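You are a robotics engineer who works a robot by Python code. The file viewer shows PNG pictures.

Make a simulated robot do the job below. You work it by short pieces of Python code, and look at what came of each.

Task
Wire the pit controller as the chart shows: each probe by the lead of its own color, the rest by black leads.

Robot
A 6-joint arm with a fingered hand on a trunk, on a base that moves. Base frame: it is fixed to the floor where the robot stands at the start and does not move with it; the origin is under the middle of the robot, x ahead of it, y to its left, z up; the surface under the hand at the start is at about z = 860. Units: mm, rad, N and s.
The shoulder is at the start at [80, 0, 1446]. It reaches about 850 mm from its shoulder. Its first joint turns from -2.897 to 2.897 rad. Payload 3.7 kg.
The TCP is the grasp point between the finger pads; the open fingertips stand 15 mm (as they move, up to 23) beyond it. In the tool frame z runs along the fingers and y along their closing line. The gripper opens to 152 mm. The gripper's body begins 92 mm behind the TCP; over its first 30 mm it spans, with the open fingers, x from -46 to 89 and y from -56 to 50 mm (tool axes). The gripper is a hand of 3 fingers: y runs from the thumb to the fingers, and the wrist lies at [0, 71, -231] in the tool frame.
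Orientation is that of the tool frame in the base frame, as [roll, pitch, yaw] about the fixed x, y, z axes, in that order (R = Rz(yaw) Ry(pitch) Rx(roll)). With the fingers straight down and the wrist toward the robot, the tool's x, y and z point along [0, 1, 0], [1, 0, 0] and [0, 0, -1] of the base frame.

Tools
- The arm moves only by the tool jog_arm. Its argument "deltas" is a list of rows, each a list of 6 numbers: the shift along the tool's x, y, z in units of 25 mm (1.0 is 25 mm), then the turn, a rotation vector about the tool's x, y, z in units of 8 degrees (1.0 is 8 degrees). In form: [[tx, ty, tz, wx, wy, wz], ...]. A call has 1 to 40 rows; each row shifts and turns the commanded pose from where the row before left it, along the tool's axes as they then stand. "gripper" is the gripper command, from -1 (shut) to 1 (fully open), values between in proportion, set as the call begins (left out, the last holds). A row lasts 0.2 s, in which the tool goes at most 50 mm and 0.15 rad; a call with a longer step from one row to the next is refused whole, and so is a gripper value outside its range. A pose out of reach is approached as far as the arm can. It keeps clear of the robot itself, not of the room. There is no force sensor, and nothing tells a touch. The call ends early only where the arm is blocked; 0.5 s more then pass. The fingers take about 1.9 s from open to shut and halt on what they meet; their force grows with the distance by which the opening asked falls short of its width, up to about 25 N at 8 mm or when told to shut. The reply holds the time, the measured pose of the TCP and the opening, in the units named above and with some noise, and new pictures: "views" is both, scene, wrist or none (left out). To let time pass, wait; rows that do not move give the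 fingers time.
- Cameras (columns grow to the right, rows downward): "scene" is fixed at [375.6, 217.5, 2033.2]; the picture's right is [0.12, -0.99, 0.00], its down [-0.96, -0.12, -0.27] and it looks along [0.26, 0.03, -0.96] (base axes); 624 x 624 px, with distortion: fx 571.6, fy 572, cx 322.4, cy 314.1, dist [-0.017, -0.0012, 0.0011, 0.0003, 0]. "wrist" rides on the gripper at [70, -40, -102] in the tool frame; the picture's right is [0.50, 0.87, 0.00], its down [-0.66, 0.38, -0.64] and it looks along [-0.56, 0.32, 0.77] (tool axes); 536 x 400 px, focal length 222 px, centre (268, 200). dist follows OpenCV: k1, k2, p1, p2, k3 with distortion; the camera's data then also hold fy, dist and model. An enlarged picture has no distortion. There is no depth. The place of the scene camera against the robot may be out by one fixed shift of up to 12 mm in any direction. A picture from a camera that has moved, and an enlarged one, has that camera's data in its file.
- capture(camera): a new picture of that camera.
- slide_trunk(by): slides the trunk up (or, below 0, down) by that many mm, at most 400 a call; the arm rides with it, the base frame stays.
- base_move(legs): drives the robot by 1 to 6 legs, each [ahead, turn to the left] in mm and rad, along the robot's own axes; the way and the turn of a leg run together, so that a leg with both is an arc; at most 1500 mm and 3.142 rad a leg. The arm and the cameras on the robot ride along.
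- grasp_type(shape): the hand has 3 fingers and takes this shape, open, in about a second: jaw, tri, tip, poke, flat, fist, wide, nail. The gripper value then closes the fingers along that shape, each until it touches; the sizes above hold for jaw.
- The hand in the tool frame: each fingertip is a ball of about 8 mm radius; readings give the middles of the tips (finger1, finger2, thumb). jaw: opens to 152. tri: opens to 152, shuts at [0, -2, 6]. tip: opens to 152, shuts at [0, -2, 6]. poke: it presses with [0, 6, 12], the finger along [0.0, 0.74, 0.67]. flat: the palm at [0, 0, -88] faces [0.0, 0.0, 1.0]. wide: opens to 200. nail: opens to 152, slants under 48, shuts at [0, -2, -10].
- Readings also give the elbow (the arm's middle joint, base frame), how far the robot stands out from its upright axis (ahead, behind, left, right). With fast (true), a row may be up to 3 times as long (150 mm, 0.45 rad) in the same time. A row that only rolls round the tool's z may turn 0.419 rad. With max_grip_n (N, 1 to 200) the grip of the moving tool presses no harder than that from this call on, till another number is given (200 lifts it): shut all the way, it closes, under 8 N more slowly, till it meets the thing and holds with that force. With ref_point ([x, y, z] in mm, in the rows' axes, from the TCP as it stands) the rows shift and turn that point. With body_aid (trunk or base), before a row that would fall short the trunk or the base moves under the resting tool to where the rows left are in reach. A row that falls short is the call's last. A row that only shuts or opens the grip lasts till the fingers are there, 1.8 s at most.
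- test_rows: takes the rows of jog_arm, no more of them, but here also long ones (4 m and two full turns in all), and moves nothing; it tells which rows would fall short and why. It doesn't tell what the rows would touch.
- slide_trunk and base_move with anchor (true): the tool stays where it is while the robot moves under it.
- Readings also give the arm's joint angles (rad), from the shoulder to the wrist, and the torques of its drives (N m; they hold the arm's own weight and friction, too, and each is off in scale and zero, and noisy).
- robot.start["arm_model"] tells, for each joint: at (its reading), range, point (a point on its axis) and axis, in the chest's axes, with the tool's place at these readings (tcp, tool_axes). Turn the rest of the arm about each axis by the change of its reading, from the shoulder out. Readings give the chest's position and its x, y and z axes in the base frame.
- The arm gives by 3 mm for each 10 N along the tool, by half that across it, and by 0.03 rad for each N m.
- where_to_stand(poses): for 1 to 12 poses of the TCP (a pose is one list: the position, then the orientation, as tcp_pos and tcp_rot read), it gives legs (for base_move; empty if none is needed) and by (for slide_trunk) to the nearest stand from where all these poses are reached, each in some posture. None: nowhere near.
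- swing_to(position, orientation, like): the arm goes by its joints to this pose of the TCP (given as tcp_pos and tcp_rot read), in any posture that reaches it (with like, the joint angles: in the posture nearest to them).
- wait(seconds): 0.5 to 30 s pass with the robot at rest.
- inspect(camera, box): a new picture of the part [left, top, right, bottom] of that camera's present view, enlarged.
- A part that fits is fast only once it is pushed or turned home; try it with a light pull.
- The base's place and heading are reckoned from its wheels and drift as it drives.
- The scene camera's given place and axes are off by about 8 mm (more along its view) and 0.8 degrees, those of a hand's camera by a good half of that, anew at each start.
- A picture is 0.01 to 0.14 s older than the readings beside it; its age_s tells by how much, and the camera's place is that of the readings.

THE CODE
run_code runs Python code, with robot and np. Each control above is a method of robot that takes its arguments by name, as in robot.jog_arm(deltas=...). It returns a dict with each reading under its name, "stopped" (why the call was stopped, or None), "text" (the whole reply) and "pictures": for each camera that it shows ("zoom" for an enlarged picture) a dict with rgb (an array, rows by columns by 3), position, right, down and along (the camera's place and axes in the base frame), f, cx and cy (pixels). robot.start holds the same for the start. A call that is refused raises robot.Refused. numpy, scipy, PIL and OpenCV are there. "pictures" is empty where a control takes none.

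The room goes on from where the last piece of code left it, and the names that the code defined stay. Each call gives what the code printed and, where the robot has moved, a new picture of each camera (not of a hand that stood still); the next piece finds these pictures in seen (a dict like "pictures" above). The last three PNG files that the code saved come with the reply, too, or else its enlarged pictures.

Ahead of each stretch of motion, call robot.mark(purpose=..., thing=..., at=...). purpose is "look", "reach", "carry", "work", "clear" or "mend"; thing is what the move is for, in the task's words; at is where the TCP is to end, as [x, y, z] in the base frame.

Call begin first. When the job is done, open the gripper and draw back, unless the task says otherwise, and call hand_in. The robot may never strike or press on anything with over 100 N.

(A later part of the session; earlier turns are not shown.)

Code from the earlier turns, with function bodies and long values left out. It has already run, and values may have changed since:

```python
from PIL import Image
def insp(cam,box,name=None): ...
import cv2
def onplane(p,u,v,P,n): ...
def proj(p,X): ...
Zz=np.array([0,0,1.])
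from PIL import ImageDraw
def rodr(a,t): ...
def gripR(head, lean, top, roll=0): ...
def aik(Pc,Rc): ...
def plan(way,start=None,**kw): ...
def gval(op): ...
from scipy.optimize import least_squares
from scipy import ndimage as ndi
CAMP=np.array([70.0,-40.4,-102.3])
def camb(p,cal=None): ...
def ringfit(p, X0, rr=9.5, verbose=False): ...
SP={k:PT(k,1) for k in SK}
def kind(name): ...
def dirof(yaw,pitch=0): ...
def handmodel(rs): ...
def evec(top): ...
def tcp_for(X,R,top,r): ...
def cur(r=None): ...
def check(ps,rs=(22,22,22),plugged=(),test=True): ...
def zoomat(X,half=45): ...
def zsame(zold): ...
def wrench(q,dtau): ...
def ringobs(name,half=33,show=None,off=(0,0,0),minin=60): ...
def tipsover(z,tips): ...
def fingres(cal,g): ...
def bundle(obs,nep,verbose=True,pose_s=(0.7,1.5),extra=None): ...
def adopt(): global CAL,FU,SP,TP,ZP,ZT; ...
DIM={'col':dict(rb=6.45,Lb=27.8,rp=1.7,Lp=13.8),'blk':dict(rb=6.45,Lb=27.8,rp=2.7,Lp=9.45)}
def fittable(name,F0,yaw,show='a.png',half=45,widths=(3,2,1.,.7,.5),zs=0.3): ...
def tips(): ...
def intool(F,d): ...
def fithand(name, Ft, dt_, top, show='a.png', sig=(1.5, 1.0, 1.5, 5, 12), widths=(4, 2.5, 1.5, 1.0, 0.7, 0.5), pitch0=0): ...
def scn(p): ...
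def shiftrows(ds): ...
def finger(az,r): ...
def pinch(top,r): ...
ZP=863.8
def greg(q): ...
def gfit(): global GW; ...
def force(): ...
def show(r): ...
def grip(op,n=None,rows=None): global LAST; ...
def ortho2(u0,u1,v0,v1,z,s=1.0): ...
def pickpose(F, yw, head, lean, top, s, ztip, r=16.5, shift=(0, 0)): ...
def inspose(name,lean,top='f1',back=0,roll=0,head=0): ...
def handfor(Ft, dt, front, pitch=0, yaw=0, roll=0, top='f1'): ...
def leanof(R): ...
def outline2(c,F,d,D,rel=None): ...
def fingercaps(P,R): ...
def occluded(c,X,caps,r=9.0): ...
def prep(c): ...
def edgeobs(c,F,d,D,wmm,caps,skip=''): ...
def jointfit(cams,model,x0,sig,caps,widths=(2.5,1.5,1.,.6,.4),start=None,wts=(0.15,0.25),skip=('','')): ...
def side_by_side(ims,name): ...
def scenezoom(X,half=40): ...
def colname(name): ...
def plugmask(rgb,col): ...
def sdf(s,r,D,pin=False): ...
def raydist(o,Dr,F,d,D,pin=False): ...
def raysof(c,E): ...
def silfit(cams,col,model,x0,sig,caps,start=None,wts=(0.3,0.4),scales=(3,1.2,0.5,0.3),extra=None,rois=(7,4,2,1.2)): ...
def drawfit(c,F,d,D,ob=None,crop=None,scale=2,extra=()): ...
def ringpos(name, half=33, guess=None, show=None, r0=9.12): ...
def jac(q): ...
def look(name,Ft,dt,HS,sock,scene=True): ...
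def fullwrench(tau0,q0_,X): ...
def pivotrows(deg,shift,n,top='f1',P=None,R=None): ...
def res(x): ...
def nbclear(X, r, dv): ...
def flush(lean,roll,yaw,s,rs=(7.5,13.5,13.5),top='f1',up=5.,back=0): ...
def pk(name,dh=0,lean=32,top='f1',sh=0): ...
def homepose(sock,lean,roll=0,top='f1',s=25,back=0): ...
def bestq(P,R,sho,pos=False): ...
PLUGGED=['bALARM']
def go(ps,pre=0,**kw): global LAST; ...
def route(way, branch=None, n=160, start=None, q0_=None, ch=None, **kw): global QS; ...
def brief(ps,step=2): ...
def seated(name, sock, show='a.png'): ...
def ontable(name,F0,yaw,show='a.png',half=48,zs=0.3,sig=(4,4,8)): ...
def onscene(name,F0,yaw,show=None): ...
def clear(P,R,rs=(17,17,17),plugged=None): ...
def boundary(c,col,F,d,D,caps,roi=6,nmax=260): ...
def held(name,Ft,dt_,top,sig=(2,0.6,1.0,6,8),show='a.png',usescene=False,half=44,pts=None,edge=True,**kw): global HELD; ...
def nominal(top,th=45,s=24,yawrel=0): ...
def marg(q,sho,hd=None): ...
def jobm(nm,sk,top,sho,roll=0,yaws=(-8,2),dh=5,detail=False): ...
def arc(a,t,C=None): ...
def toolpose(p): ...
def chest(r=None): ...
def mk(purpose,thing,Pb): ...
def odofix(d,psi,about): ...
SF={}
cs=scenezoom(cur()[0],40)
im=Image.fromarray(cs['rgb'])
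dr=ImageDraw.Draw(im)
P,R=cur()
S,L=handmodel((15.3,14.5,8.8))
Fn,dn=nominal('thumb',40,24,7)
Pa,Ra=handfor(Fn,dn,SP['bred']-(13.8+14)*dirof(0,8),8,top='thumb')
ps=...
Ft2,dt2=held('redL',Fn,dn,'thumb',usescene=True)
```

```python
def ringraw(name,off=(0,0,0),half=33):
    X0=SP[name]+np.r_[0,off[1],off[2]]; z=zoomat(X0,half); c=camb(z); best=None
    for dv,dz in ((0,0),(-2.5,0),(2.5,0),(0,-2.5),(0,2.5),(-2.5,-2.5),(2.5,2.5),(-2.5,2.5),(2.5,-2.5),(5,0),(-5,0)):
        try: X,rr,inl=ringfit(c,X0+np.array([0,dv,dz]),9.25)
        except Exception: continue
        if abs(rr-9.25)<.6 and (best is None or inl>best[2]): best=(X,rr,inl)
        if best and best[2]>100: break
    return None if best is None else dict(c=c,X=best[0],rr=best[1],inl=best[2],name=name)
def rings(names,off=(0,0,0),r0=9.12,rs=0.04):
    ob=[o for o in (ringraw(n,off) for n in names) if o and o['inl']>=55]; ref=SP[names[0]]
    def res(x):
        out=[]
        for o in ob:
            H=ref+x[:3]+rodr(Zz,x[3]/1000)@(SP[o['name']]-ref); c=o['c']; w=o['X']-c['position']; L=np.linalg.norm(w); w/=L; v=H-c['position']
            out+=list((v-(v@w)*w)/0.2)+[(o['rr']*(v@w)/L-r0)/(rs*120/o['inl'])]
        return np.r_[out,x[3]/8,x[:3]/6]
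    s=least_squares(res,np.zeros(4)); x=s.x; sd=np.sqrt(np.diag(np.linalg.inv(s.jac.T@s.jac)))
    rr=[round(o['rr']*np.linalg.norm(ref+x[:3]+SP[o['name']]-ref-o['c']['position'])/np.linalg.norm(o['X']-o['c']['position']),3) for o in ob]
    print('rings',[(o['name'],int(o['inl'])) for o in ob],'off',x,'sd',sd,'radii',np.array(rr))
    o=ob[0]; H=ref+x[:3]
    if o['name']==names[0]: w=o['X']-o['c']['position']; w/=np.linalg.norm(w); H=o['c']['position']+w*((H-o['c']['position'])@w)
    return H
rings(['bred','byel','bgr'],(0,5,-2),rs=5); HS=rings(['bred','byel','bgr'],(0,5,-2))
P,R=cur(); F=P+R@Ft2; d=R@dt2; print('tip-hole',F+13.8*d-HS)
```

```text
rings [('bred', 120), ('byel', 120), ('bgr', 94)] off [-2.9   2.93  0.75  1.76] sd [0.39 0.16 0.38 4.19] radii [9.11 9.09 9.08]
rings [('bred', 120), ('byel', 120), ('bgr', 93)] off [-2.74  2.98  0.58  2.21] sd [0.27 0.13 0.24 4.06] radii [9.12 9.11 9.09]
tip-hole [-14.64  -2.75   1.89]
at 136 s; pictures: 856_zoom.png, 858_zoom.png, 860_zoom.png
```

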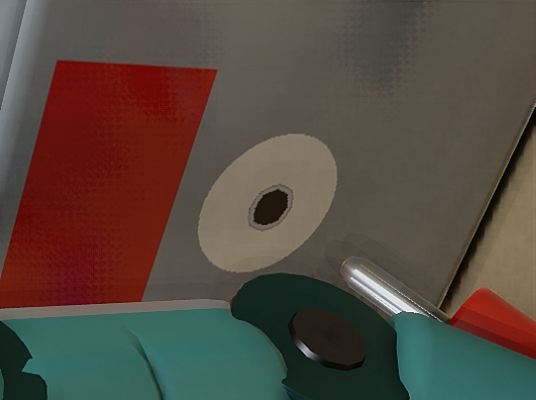

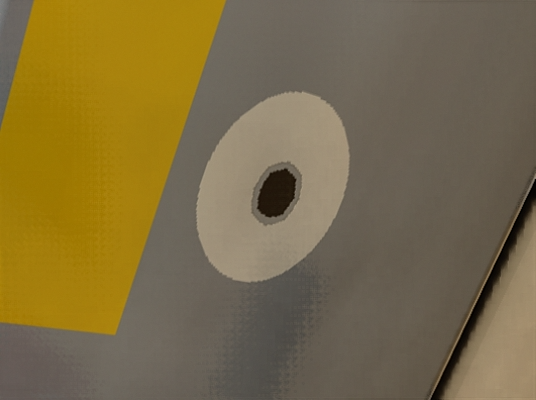

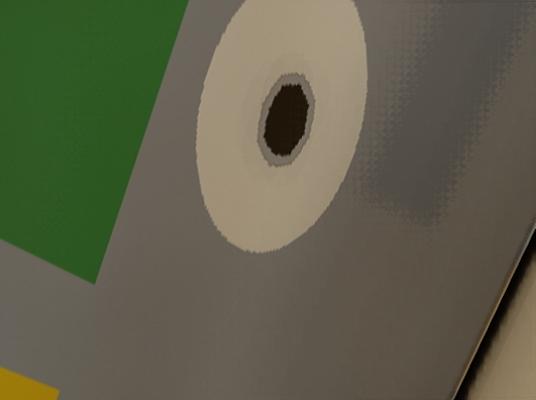

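```python
Ft3,dt3=held('redL',Ft2,dt2,'thumb',show=None,sig=(1,0.6,1.5,3,4))
d9=dirof(0,9); Pa,Ra=handfor(Ft3,dt3,HS-(13.8+4.5)*d9,9,top='thumb'); print(leanof(Ra))
ps=plan([(Pa,Ra)],vmax=10,wmax=0.06,v0=3,v1=2,acc=3)
if check(ps,(15,15,1.4)): go(ps)
Ft4,dt4=held('redL',Ft3,dt3,'thumb',sig=(1,0.6,1.5,3,4),show=None)
HS=rings(['bred','byel','bgr'],(0,5,-2))
P,R=cur(); F=P+R@Ft4; d=R@dt4; print('tip-hole',F+13.8*d-HS); look('redL',Ft4,dt4,HS,'bred')
```

```text
redL sil [ 0.33  0.76 -4.06 -1.86  4.47] edge [ 0.02 -0.37 -2.4  -0.25  0.62] sd [0.08 0.23 0.38 0.38 0.62] inl [199] [332] ([43, 0], [49])
   s 21.9 yaw -2.3 pitch 22.0 th_rel 25.8 yaw_rel 4.5
34.8
rows 6 clear {'table': (21.7, 'f13'), 'box': (5.6, 'thumb5'), 'probe': (39.5, 'thumb7'), 'chart': (139.3, 'thumb7'), 'plugs': (112.1, 'f27')} margin [2.25 1.36 1.09 0.62 0.22 1.55] max dq 0.14 nan 0 elbow min z 1017 qend [0.62 0.3  1.48 2.25 0.74 0.93]
every row is in reach
t 141.0 P [881.26 419.41 896.01] open 5.8 r [15.0, 14.9, 1.4] tz [-10.2, -8.7, -16.7] F [ 0.2 -0.7 -0. ] stopped None
  err [ 0.49 -1.22  0.  ] mrad [ 2.03 -2.32 -2.2 ] q [0.62 0.29 1.48 2.24 0.73 0.93]
redL sil [ 0.48  1.11 -4.66  0.7  -0.23] edge [ 0.01 -0.32 -2.46  0.76 -0.59] sd [0.07 0.23 0.37 0.38 0.6 ] inl [182] [371] ([42, 0], [49])
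   s 21.7 yaw 0.6 pitch 8.6 th_rel 26.4 yaw_rel 5.3
rings [('bred', 64), ('byel', 120), ('bgr', 102)] off [-3.89  3.52  0.23  2.52] sd [0.22 0.14 0.28 3.53] radii [9.12 9.12 9.1 ]
tip-hole [-2.71 -1.12 -0.44]
front-hole [-16.35  -1.27  -2.5 ] F [ 0.23 -0.7  -0.04] tips [[12.6, 8.2, -10.2], [-12.7, 7.8, -8.7], [-0.1, -1.4, -16.7]]
at 144 s; pictures: scene, wrist, a.png
```

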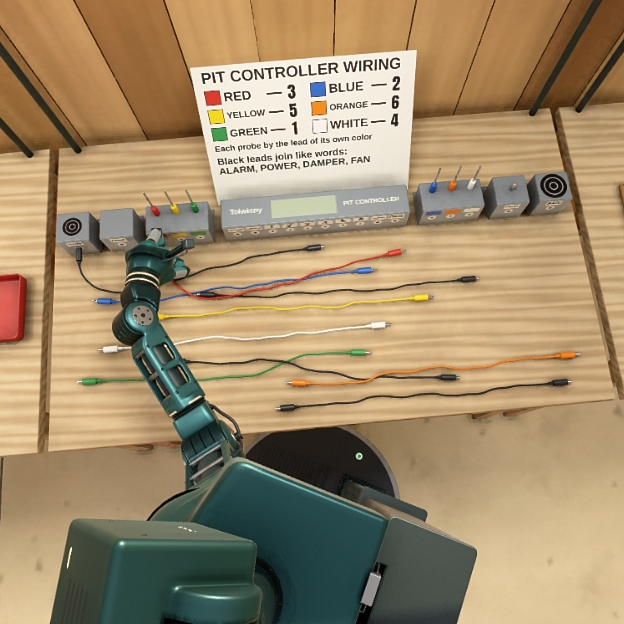

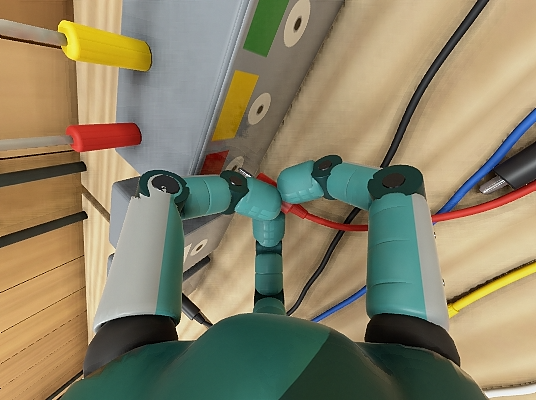

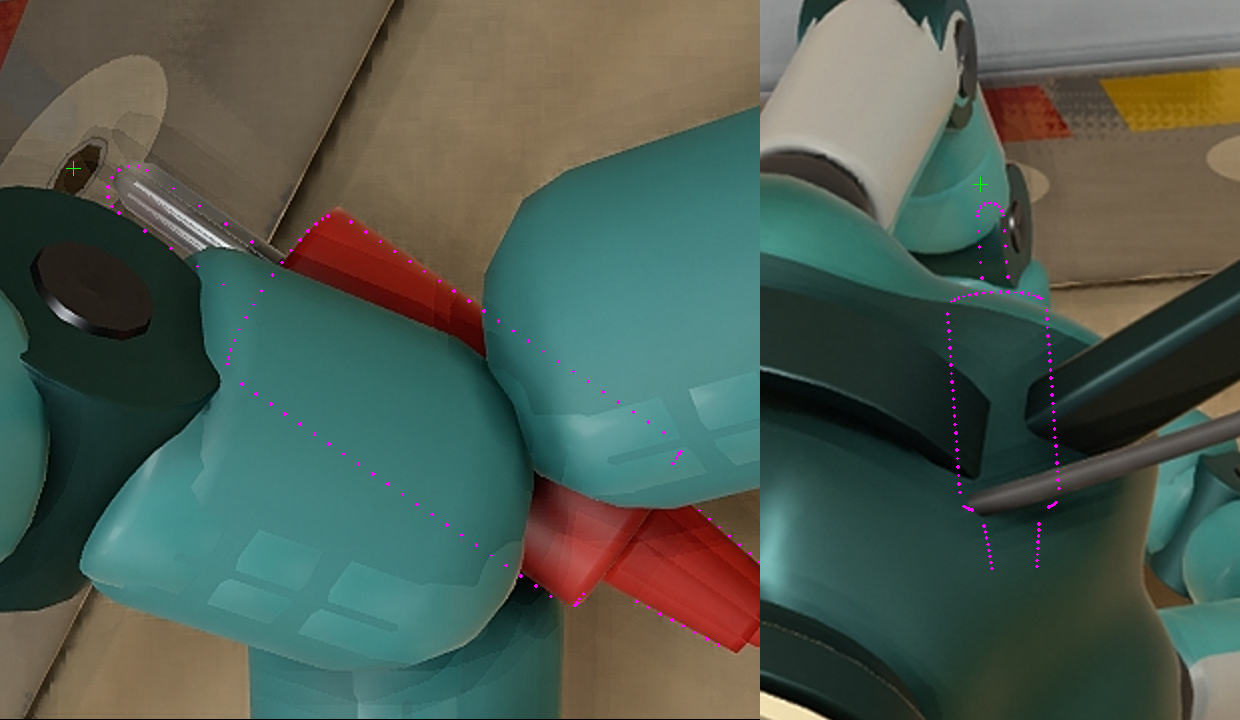

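```python
def hubs(top,show=None):
    # joint centres of the top finger from its brown hub caps, as (r,z) in the tool frame
    P,R=cur(); e=evec(top); l=np.cross(e,[0,0,1.]); l=l*np.sign(l@CAMP)
    z=insp('wrist',[130,140,290,260] if top=='thumb' else [250,140,410,260]); c=camb(z); h=cv2.cvtColor(cv2.GaussianBlur(z['rgb'],(0,0),1),cv2.COLOR_RGB2HSV).astype(int)
    m=((h[...,0]<12)|(h[...,0]>160))&(h[...,1]<135)&(h[...,2]<100)&(h[...,1]>20); m=ndi.binary_fill_holes(ndi.binary_opening(m,iterations=3)); lb,n=ndi.label(m); out=[]
    for i in range(1,n+1):
        a=(lb==i).sum()
        if 350<a<4500:
            y,x=ndi.center_of_mass(lb==i); X=R.T@(onplane(c,x+.5,y+.5,P+R@(11*l),R@l)-P); out.append((round(X@e,1),round(X[2],1),int(a)))
    if show: side_by_side([Image.fromarray(z['rgb']),Image.fromarray((m*255).astype(np.uint8)).convert('RGB')],show)
    return out
hb=hubs('thumb','a.png'); print(hb)
P,R=cur()
for r_,z_,a_ in hb: print(P+R@(r_*evec('thumb')+[0,0,z_])-HS)
```

```text
[(np.float64(39.4), np.float64(1.2), 1118)]
[ 5.63 -6.   20.43]
at 146 s; pictures: a.png
```

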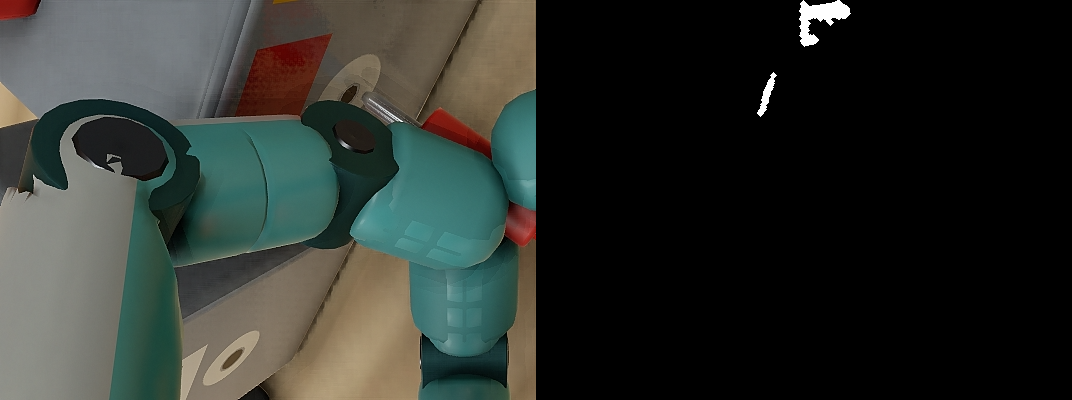

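```python
def hubpos(px,top,lat,box):
    P,R=cur(); e=evec(top); l=np.cross(e,[0,0,1.]); l=l*np.sign(l@CAMP); c=camb(insp('wrist',box))
    X=R.T@(onplane(c,*px,P+R@(lat*l),R@l)-P); return np.array([X@e,X[2]])
for lat in (9.5,11):
    dj=hubpos((353,133),'thumb',lat,[130,140,290,260]); kn=hubpos((121,146),'thumb',lat+1.5,[130,140,290,260])
    print(lat,dj,kn,np.linalg.norm(dj-[1.4,-16.7]),np.linalg.norm(dj-kn),np.linalg.norm(kn-[37,-93]))
    print([np.round(P+R@(a[0]*evec('thumb')+[0,0,a[1]])-HS,1) for a in (dj,kn)])
print(np.round(finger(-90,1.4),1)[[0,3,7]])
def nopic(): Image.new('RGB',(8,8)).save('n.png')
nopic()
```

```text
9.5 [ 24.51 -18.03] [ 50.6  -40.86] 23.14929681862114 34.66450384154347 53.887425499598876
[array([-17.5,  -4.3,  27.7]), array([-9.3, -5.4, 61.3])]
11 [ 24.95 -20.19] [ 50.4  -42.51] 23.805028533156477 33.852679396308034 52.23951597836421
[array([-18.4,  -4.2,  29.7]), array([-10.4,  -5.3,  62.6])]
[[  0.   -1.4  -9.8  10. ]
 [  0.  -22.4 -14.9  10.5]
 [  0.  -52.2 -38.6  12. ]]
at 148 s; pictures: n.png
```

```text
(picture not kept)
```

```python
d14=dirof(0,14); Pa,Ra=handfor(Ft4,dt4,HS-(13.8+0.6)*d14,14,top='thumb'); print(leanof(Ra))
mk('work','red lead, left plug into the red probe socket',Pa+[14,0,4])
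ps=plan([(Pa,Ra)],vmax=10,wmax=0.04,v0=3,v1=2,acc=3); F0_=force()
if check(ps,(15,15,1.4)): go(ps)
HS=rings(['bred','byel','bgr'],(0,5,-2))
P,R=cur(); F=P+R@Ft4; d=R@dt4; print('tip-hole',F+13.8*d-HS)
def tipview(name,Ft,dt,HS,fn='a.png'):
    P,R=cur(); F=P+R@Ft; d=R@dt; T=F+DIM[kind(name)]['Lp']*d; c=camb(zoomat(T-4*d,33))
    drawfit(c,F,d,DIM[kind(name)],extra=[HS]).save(fn)
tipview('redL',Ft4,dt4,HS)
```

```text
40.4
rows 5 clear {'table': (25.3, 'f13'), 'box': (5.3, 'thumb5'), 'probe': (39.2, 'thumb7'), 'chart': (138.2, 'thumb7'), 'plugs': (110.0, 'f27')} margin [2.24 1.42 1.09 0.62 0.23 1.86] max dq 0.06 nan 0 elbow min z 1023 qend [0.6  0.27 1.44 2.03 0.67 1.14]
every row is in reach
t 149.9 P [884.18 421.41 893.71] open 5.8 r [15.0, 14.9, 1.4] tz [-10.2, -8.7, -16.7] F [ 1.6 -0.4 -0.2] stopped None
  err [ 0.62  0.59 -0.42] mrad [-2.18 -2.68  6.  ] q [0.6  0.27 1.44 2.03 0.67 1.15]
rings [('bred', 71), ('byel', 120), ('bgr', 90)] off [-2.72  2.87 -0.24  3.74] sd [0.24 0.14 0.27 3.66] radii [9.13 9.11 9.08]
tip-hole [-1.06  1.2   0.14]
at 151 s; pictures: scene, wrist, a.png
```

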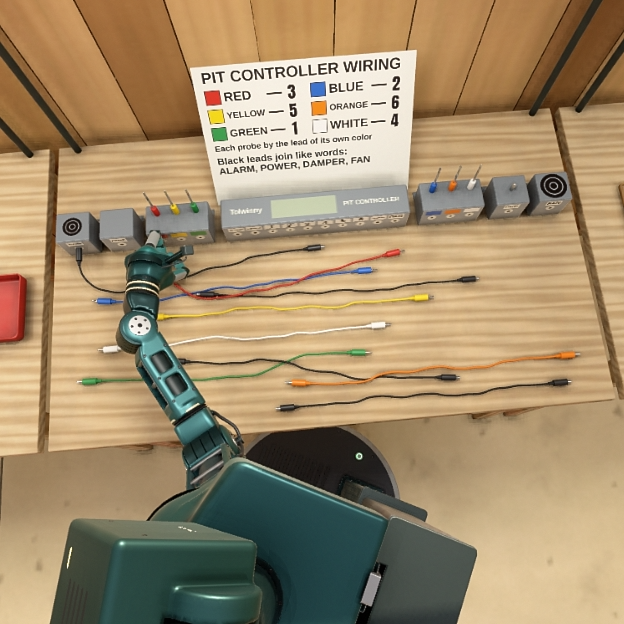

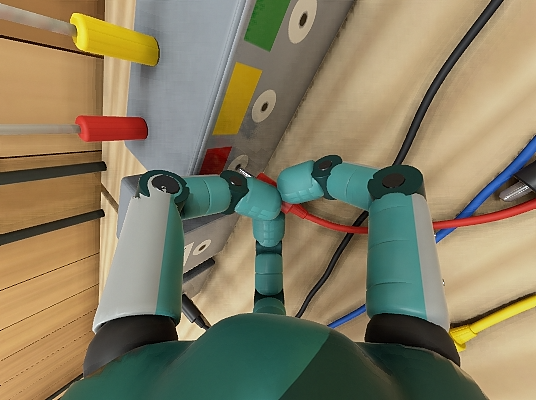

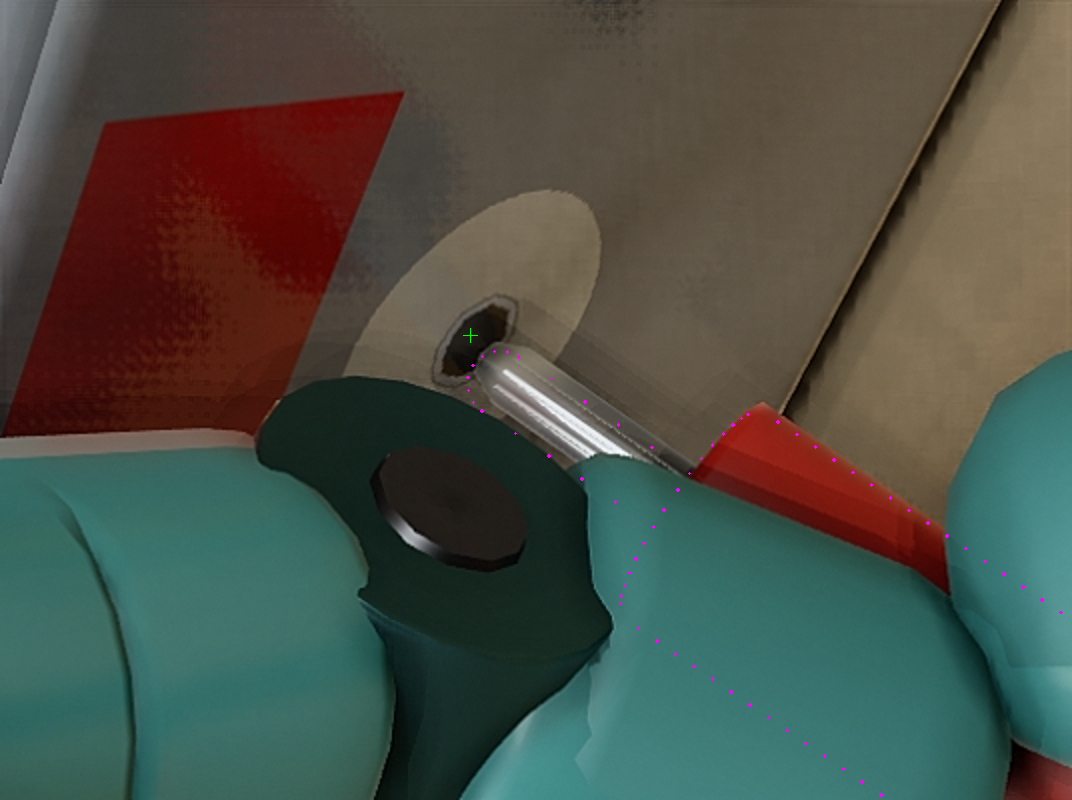

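```python
P,R=cur(); F0_=force()
LAST=robot.jog_arm(deltas=shiftrows([[2,-0.3,0.1],[2.2,-0.1,0.4],[2.2,0,0.4]])); show(LAST); print('moved',cur()[0]-P,'dF',force()-F0_)
P,R=cur(); F=P+R@Ft4; d=R@dt4; print('tip-hole',F+13.8*d-HS); tipview('redL',Ft4,dt4,HS)
```

```text
t 154.4 P [888.43 420.46 894.3 ] open 5.8 r [15.0, 14.9, 1.4] tz [-10.2, -8.7, -16.7] F [-7.7  0.1 -1.5] stopped None
moved [ 4.25 -0.92  0.6 ] dF [-9.3   0.45 -1.28]
tip-hole [3.28 0.24 0.61]
at 155 s; pictures: scene, wrist, a.png
```

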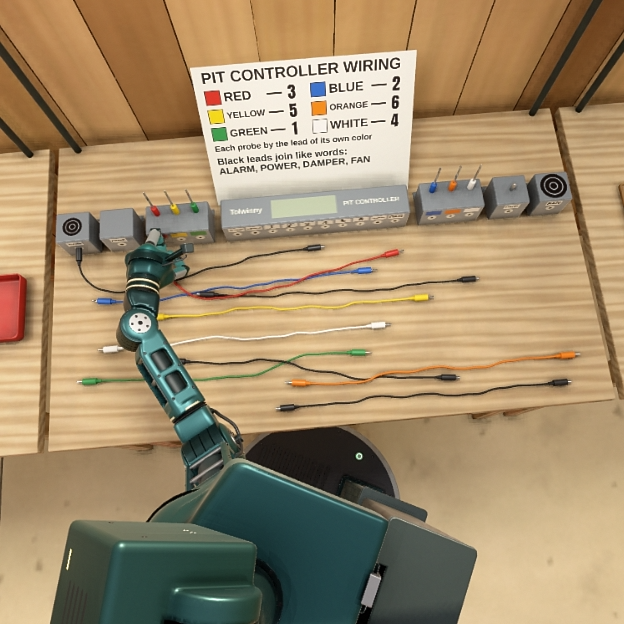

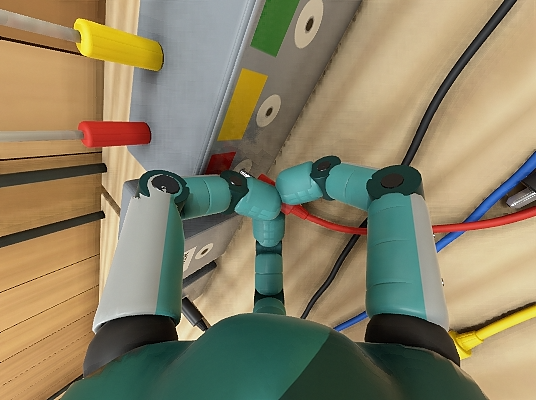

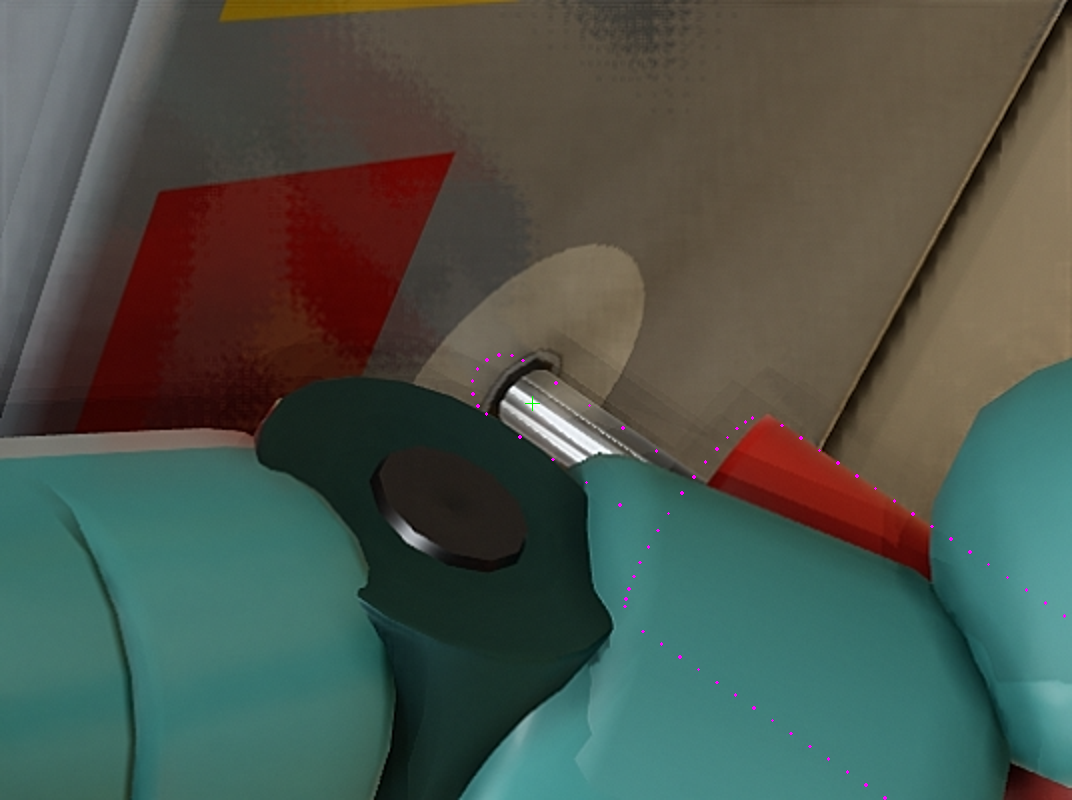

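```python
def pivotrows(deg,shift,n,top='f1',P=None,R=None):
    if P is None: P,R=cur()
    T=[P+R@np.array(t) for t,nm in zip(LAST['fingertips'],('f1','f2','thumb')) if nm!=top]; up=R@evec(top)-R[:,2]; up[0]=0; up/=np.linalg.norm(up); pc=np.mean(T,0)+[1,0,0]-4*up
    ax=R@np.cross([0,0,1.],evec(top)); out=[]
    for t in np.linspace(0,1,n+1):
        M=rodr(ax,np.radians(deg)*t); out.append((pc+M@(P-pc)+t*np.array(shift),M@R))
    return out
ps=pivotrows(7,[3,0,6.5],4,'thumb'); check(ps,(15,15,1.4)); go(ps); print('dF',force()-F0_)
Ft5,dt5=held('redL',Ft4,rodr(np.cross(evec('thumb'),[0,0,1.]),np.radians(15))@dt4,'thumb',sig=(2,0.6,1.5,4,10),half=40)
HS=rings(['bred','byel','bgr'],(0,5,-2)); print('front-hole',HELD['F']-HS)
```

```text
rows 4 clear {'table': (25.8, 'f13'), 'box': (1.6, 'thumb5'), 'probe': (37.3, 'thumb7'), 'chart': (137.8, 'thumb7'), 'plugs': (108.0, 'f27')} margin [2.26 1.41 1.14 0.83 0.3  1.61] max dq 0.07 nan 0 elbow min z 1021 qend [0.59 0.25 1.39 1.76 0.62 1.4 ]
every row is in reach
t 157.4 P [890.29 421.41 901.48] open 5.7 r [13.8, 14.1, 2.4] tz [-10.7, -9.7, -17.9] F [-3.1  0.2 -2.2] stopped None
  err [-1.64  0.58 -1.09] mrad [-0.39  8.04 -4.13] q [0.58 0.26 1.4  1.77 0.63 1.38]
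dF [-4.69  0.63 -2.  ]
redL sil [  6.33  -0.85  -3.11  15.13 -31.21] edge [  5.13  -0.74  -2.96  14.05 -29.4 ] sd [0.59 0.47 0.7  0.37 0.4 ] inl [85] [225] ([30, 0], [38])
   s 28.0 yaw 13.8 pitch -23.7 th_rel 72.3 yaw_rel 16.7
rings [('bred', 80), ('byel', 120), ('bgr', 120)] off [-3.11  2.76 -0.9   2.25] sd [0.24 0.13 0.26 3.68] radii [9.13 9.11 9.1 ]
front-hole [ -5.43   7.14 -12.52]
at 157 s; pictures: scene, wrist, a.png
```

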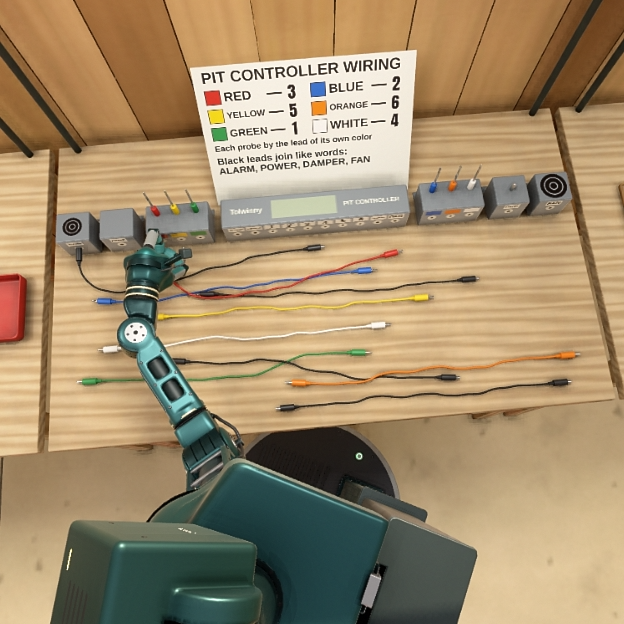

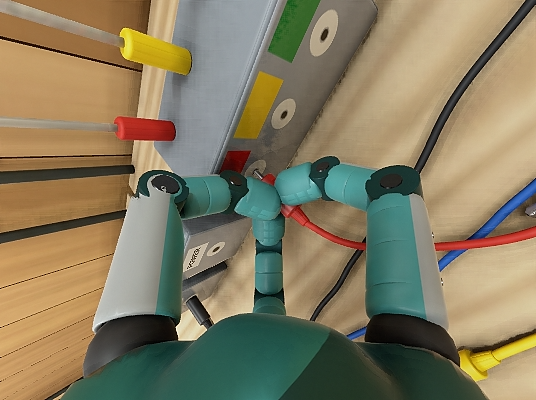

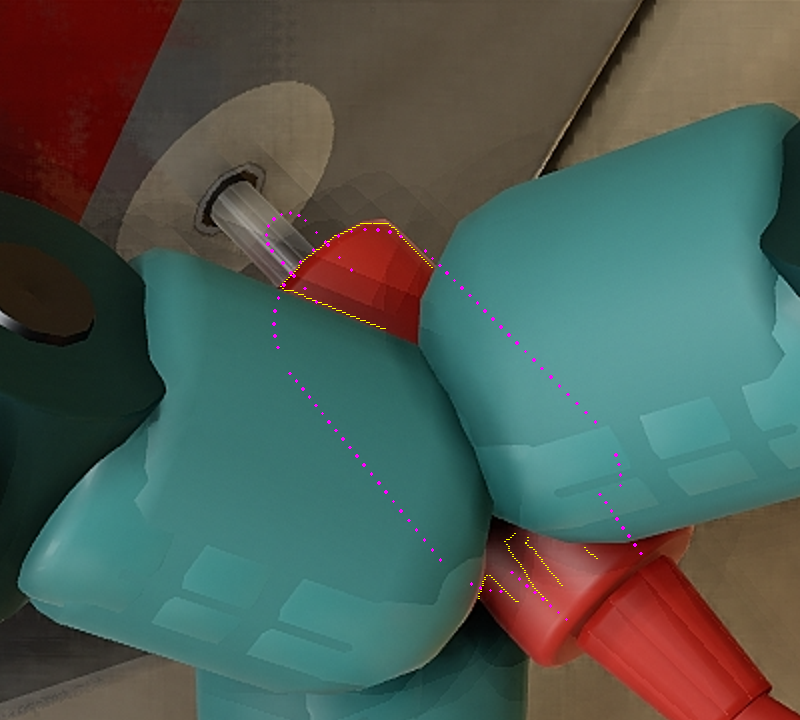

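```python
def insock(name,HS,g0,top=None,yaw0=0,pitch0=0,show='a.png',sig=(3,4,5),half=44,sil=True):
    P,R=cur(); caps=fingercaps(P,R); c=prep(camb(zoomat(HS-[g0+12,0,0],half)))
    def m(x,i=0):
        d=dirof(x[1],x[2]); return HS+[0,x[3],x[4]]-x[0]*d,d,DIM[kind(name)]
    x0=np.array([g0,yaw0,pitch0,0,0.]); sg=np.r_[sig,0.4,0.4]; best=None
    for dg in (0,-1.5,1.5):
      for dp in (0,-3,3):
        x,i2=jointfit([c],m,x0,sg,[caps[0],caps[2]],widths=(1.5,1.,.6,.4),start=x0+[dg,0,dp,0,0],skip=('t',''))
        if best is None or i2['score']>best[1]['score']: best=(x,i2)
    x,i2=best; F,d,D=m(x); up=np.cross(d,np.cross(Zz,d))
    print(name,'gap',round(x[0],1),'yaw',round(x[1],1),'pitch',round(x[2],1),'sd',i2['sd'][:3],i2['inl'][0],i2['n'],'tips',[np.round([(t-F)@d,(t-F)@np.cross(Zz,d),(t-F)@up],1).tolist() for t in tips()])
    if show: drawfit(c,F,d,D,crop=(800,720)).save(show)
    return x
x=insock('redL',HS,11,'thumb',0,3)
```

```text
redL gap 10.0 yaw -1.7 pitch 2.6 sd [0.15 0.63 0.97] 45 [45] tips [[-21.9, -12.4, 8.5], [-19.7, 11.7, 8.3], [-19.5, -0.6, 20.5]]
at 157 s; pictures: a.png
```

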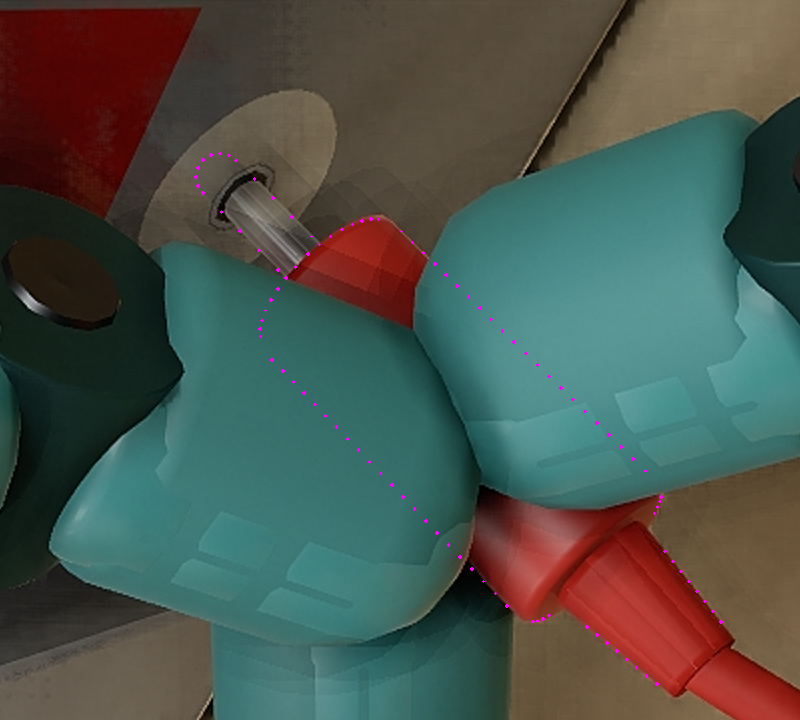

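```python
ps=pivotrows(12,[-0.8,-0.7,1.5],4,'thumb'); Pe,Re=ps[-1]
ps+=[(Pe+[a,0,0],Re) for a in (2.5,6,9.5,13,15.5)]
check(ps,(14,14,2)); go(ps,max_grip_n=25); print('dF',force()-F0_)
HS=rings(['bred','byel','bgr'],(0,5,-2)); x=insock('redL',HS,1.5,'thumb',0,0)
```

```text
rows 9 clear {'table': (29.5, 'f13'), 'box': (-1.0, 'thumb3'), 'probe': (39.2, 'thumb3'), 'chart': (140.0, 'f13'), 'plugs': (103.9, 'f27')} margin [2.28 1.38 1.17 1.09 0.27 1.06] max dq 0.14 nan 0 elbow min z 1017 qend [0.57 0.27 1.21 1.2  0.68 1.94]
every row is in reach
t 159.4 P [900.95 420.91 906.27] open 5.2 r [13.2, 14.1, 0.2] tz [-11.0, -9.7, -18.3] F [-14.7  -0.   -0.5] stopped None
  err [-3.36  0.19  1.  ] mrad [-4.3  -2.29  4.3 ] q [0.58 0.26 1.22 1.19 0.67 1.94]
dF [-16.26   0.37  -0.33]
rings [('byel', 120), ('bgr', 120)] off [-1.59  2.96  0.36  1.06] sd [0.45 0.14 0.3  5.95] radii [9.12 9.11]
redL gap 0.9 yaw -0.6 pitch -0.6 sd [0.29 0.62 0.87] 40 [42] tips [[-22.8, -11.7, 7.5], [-20.0, 11.8, 7.2], [-24.7, -0.4, 17.5]]
at 159 s; pictures: scene, wrist, a.png
```

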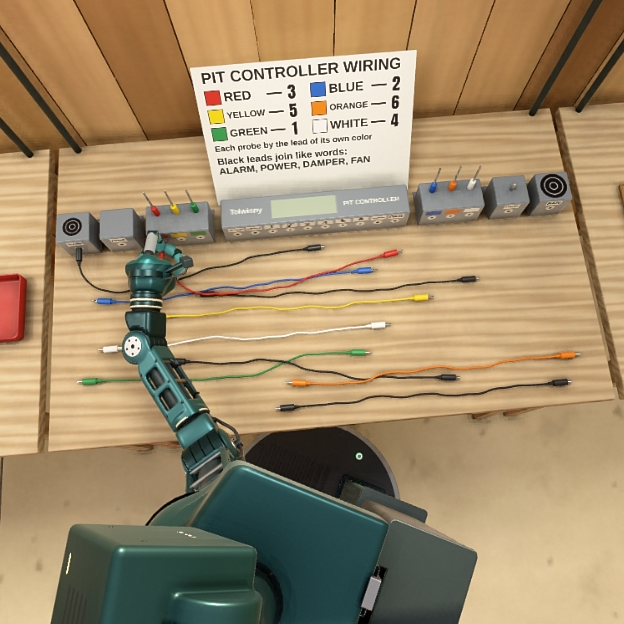

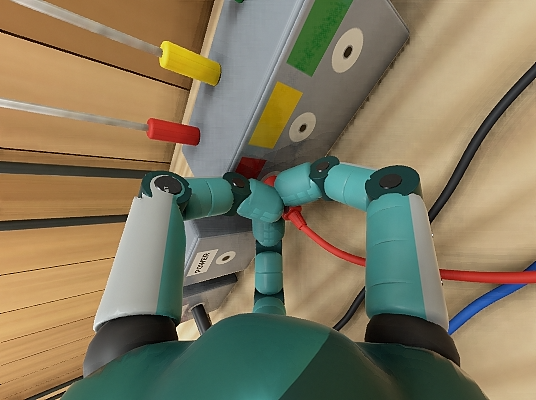

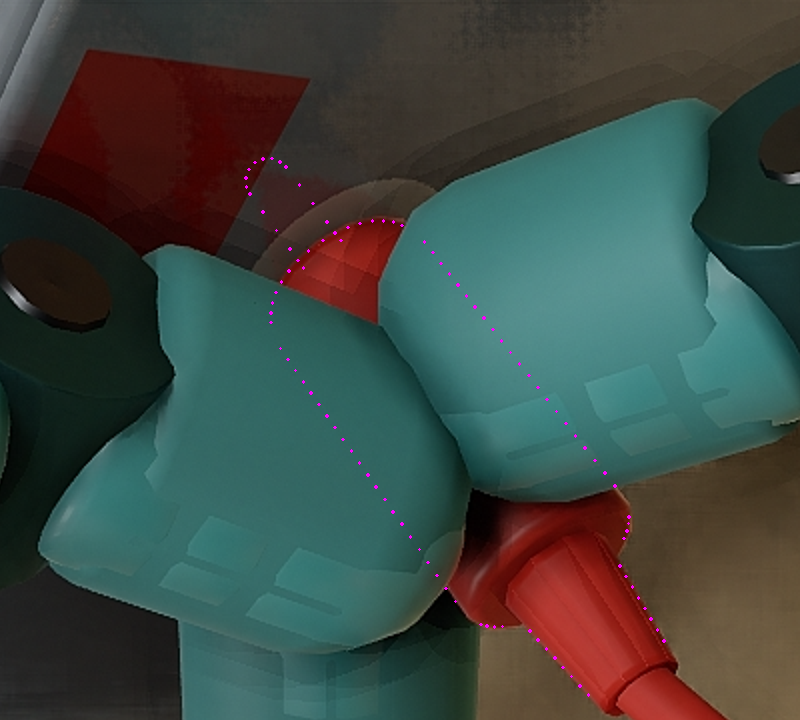

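```python
def release(name,thing,end,Rend=None,unload=6,op=26):
    P,R=cur(); Rend=R if Rend is None else Rend
    ps0=[(P,R),(P+[-unload,0,0],R),(P+[-unload-2.5,0,0.5],R)]
    ps=ps0+plan([(P+[-unload-16,end[1]*0.1,7],R),(P+np.array(end,float),Rend)],start=ps0[-1],vmax=22,v0=6,v1=8,acc=8)[1:]
    check(ps[2:],(21,21,21)); mk('clear',thing,ps[-1][0]); go(ps,gripper=gval(op),max_grip_n=200)
P,R=cur()
release('redL','red lead, left plug',[-52,-8,28],gripR(-5,52,'thumb')); PLUGGED.append('bred')
seated('redL','bred'); ortho2(690,960,-320,640,ZP,1.6).save('b.png')
```

```text
rows 4 clear {'table': (27.9, 'f13'), 'box': (4.9, 'thumb2'), 'probe': (41.4, 'thumb3'), 'chart': (142.0, 'thumb3'), 'plugs': (105.1, 'f27')} margin [2.3  1.27 0.94 1.12 0.27 1.09] max dq 0.24 nan 0 elbow min z 1008 qend [0.52 0.12 1.63 1.74 0.69 1.33]
every row is in reach
t 161.1 P [855.69 412.02 934.13] open 25.9 r [22.0, 21.6, 20.1] tz [-10.3, -10.1, -9.6] F [-1.   0.1  1. ] stopped None
  err [ 6.74 -0.89 -0.14] mrad [ 4.01 -4.61 -7.26] q [0.53 0.13 1.62 1.73 0.69 1.34]
at 161 s; pictures: scene, wrist, a.png, b.png
```

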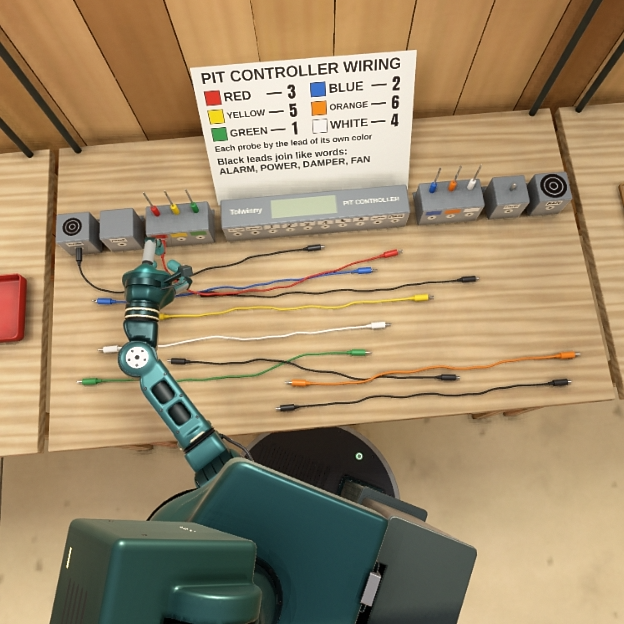

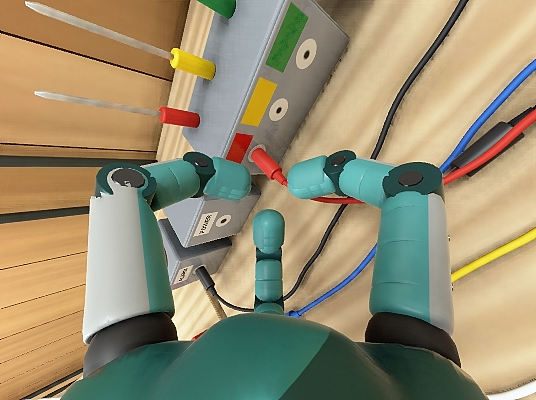

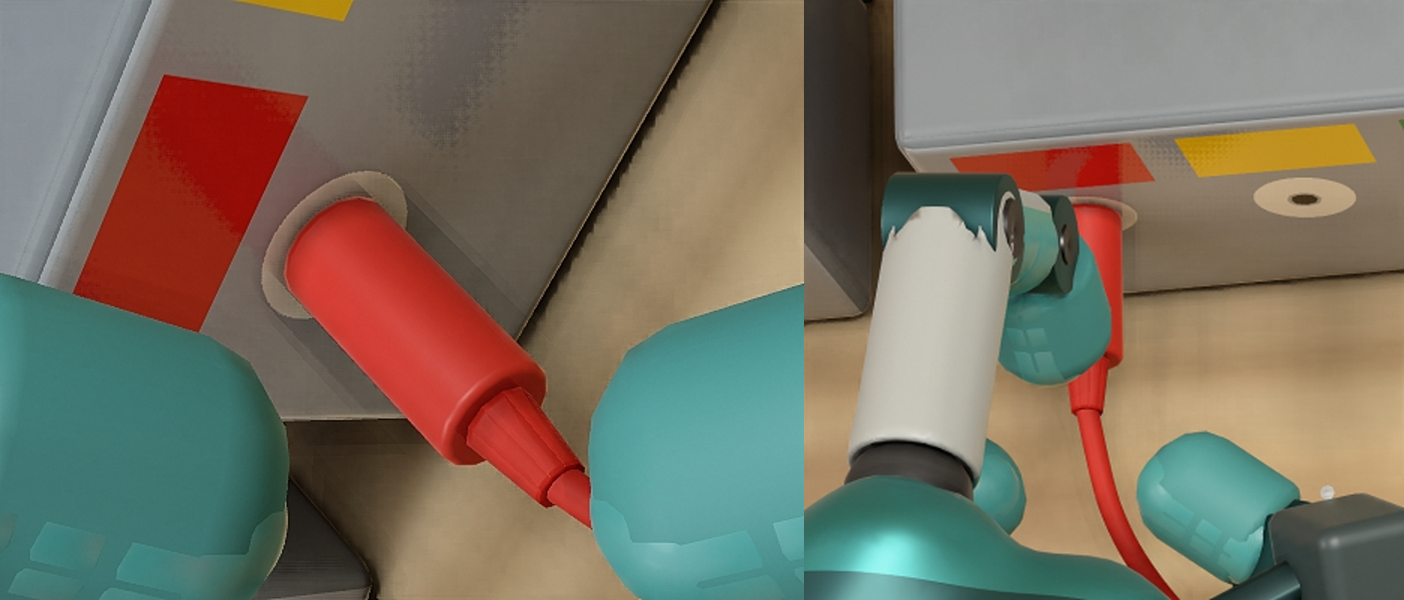

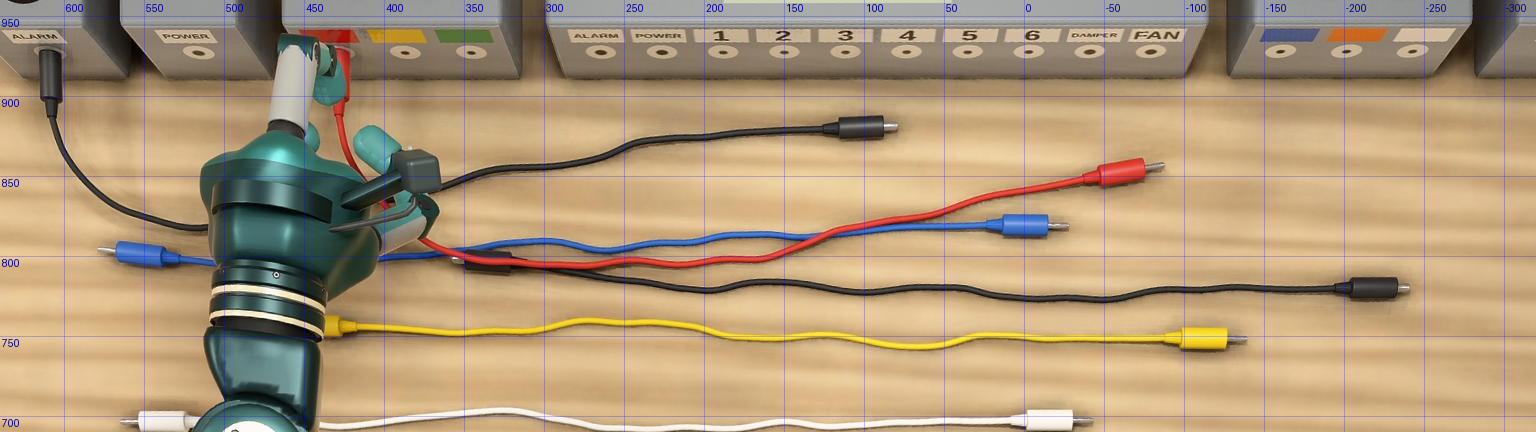

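```python
Fk,yk=onscene('k1R',(881,88),-90)
def tippose(X,head,lean,top,r=21.5):
    R=gripR(head,lean,top); return tcp_for(X,R,top,r),R
for hd in (-50,-54,-58,-62):
    Pq,Rq=tippose([871,120,870.3],hd,30,'f1'); S,L=handmodel((21.5,)*3); X=Pq+S[:,:3]@Rq.T
    print(hd,clear(Pq,Rq,(21.5,)*3)['box'],{l:np.round(X[L.index(l)]).tolist() for l in ('thumb0','thumb3','f20','f23','f10')})
Pq,Rq=tippose([868,122,870.3],-55,30,'f1')
ps=route([(np.array([830,280,950.]),None),(Pq+[-16,14,55],Rq),(Pq+[-4,0,24],Rq)],branch={1:-1,2:-1},vmax=42,v0=8,v1=5,acc=9); brief(ps); print(QS[::20])
mk('reach','black lead, right plug',Pq)
if check(ps,(21,21,21)): go(ps)
F,yw=ontable('k1R',Fk,yk); print(F-Fk)
```

```text
k1R scene [880.75  87.84 -88.11] [456] [284] edge [881.07  87.86 -87.35] 67 62
-50 (0.4, 'f17') {'thumb0': [885.0, 132.0, 870.0], 'thumb3': [892.0, 153.0, 869.0], 'f20': [857.0, 108.0, 870.0], 'f23': [835.0, 105.0, 869.0], 'f10': [889.0, 99.0, 886.0]}
-54 (2.9, 'f17') {'thumb0': [886.0, 131.0, 870.0], 'thumb3': [894.0, 151.0, 869.0], 'f20': [856.0, 109.0, 870.0], 'f23': [834.0, 108.0, 869.0], 'f10': [887.0, 97.0, 886.0]}
-58 (2.7, 'thumb7') {'thumb0': [887.0, 130.0, 870.0], 'thumb3': [896.0, 149.0, 869.0], 'f20': [855.0, 110.0, 870.0], 'f23': [834.0, 110.0, 869.0], 'f10': [886.0, 96.0, 886.0]}
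-62 (-1.3, 'thumb7') {'thumb0': [887.0, 129.0, 870.0], 'thumb3': [898.0, 148.0, 869.0], 'f20': [855.0, 111.0, 870.0], 'f23': [833.0, 113.0, 869.0], 'f10': [884.0, 95.0, 886.0]}
[(856, 412, 934, 52), (853, 405, 936, 55), (848, 390, 939, 59), (841, 367, 943, 60), (836, 340, 947, 57), (832, 311, 949, 52), (830, 277, 950, 46), (833, 231, 948, 40), (845, 168, 938, 34), (864, 119, 915, 30), (872, 110, 891, 30)]
[[ 0.53  0.13  1.61  1.72  0.69  1.35]
 [ 0.81 -0.05  1.76  1.36 -0.    1.48]
 [ 1.04 -0.06  1.89  1.06 -0.53  1.58]
 [ 1.15  0.    1.98  0.81 -0.93  1.65]
 [ 1.19  0.1   2.01  0.62 -1.22  1.69]
 [ 1.22  0.2   1.96  0.47 -1.4   1.71]
 [ 1.26  0.3   1.84  0.38 -1.5   1.72]
 [ 1.3   0.41  1.68  0.34 -1.54  1.72]]
rows 20 clear {'table': (25.7, 'f23'), 'box': (12.8, 'f15'), 'probe': (73.4, 'thumb3'), 'chart': (58.7, 'cam'), 'plugs': (36.5, 'f20')} margin [1.52 1.08 0.56 1.14 0.27 1.28] max dq 0.19 nan 0 elbow min z 1000 qend [ 1.34  0.46  1.46  0.35 -1.43  1.66]
every row is in reach
t 165.6 P [871.47 109.84 890.56] open 25.9 r [22.0, 21.6, 20.1] tz [-10.3, -10.1, -9.6] F [-0.9  0.4  1.7] stopped None
  err [-0.68 -0.52 -0.63] mrad [0.2  3.56 0.25] q [ 1.34  0.46  1.46  0.35 -1.43  1.66]
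k1R sil [876.95  88.3  -86.54 863.12] [270] [124] edge [876.73  88.4  -87.05 863.05] 55 55
[-4.33  0.53 -0.75]
at 166 s; pictures: scene, wrist, a.png
```

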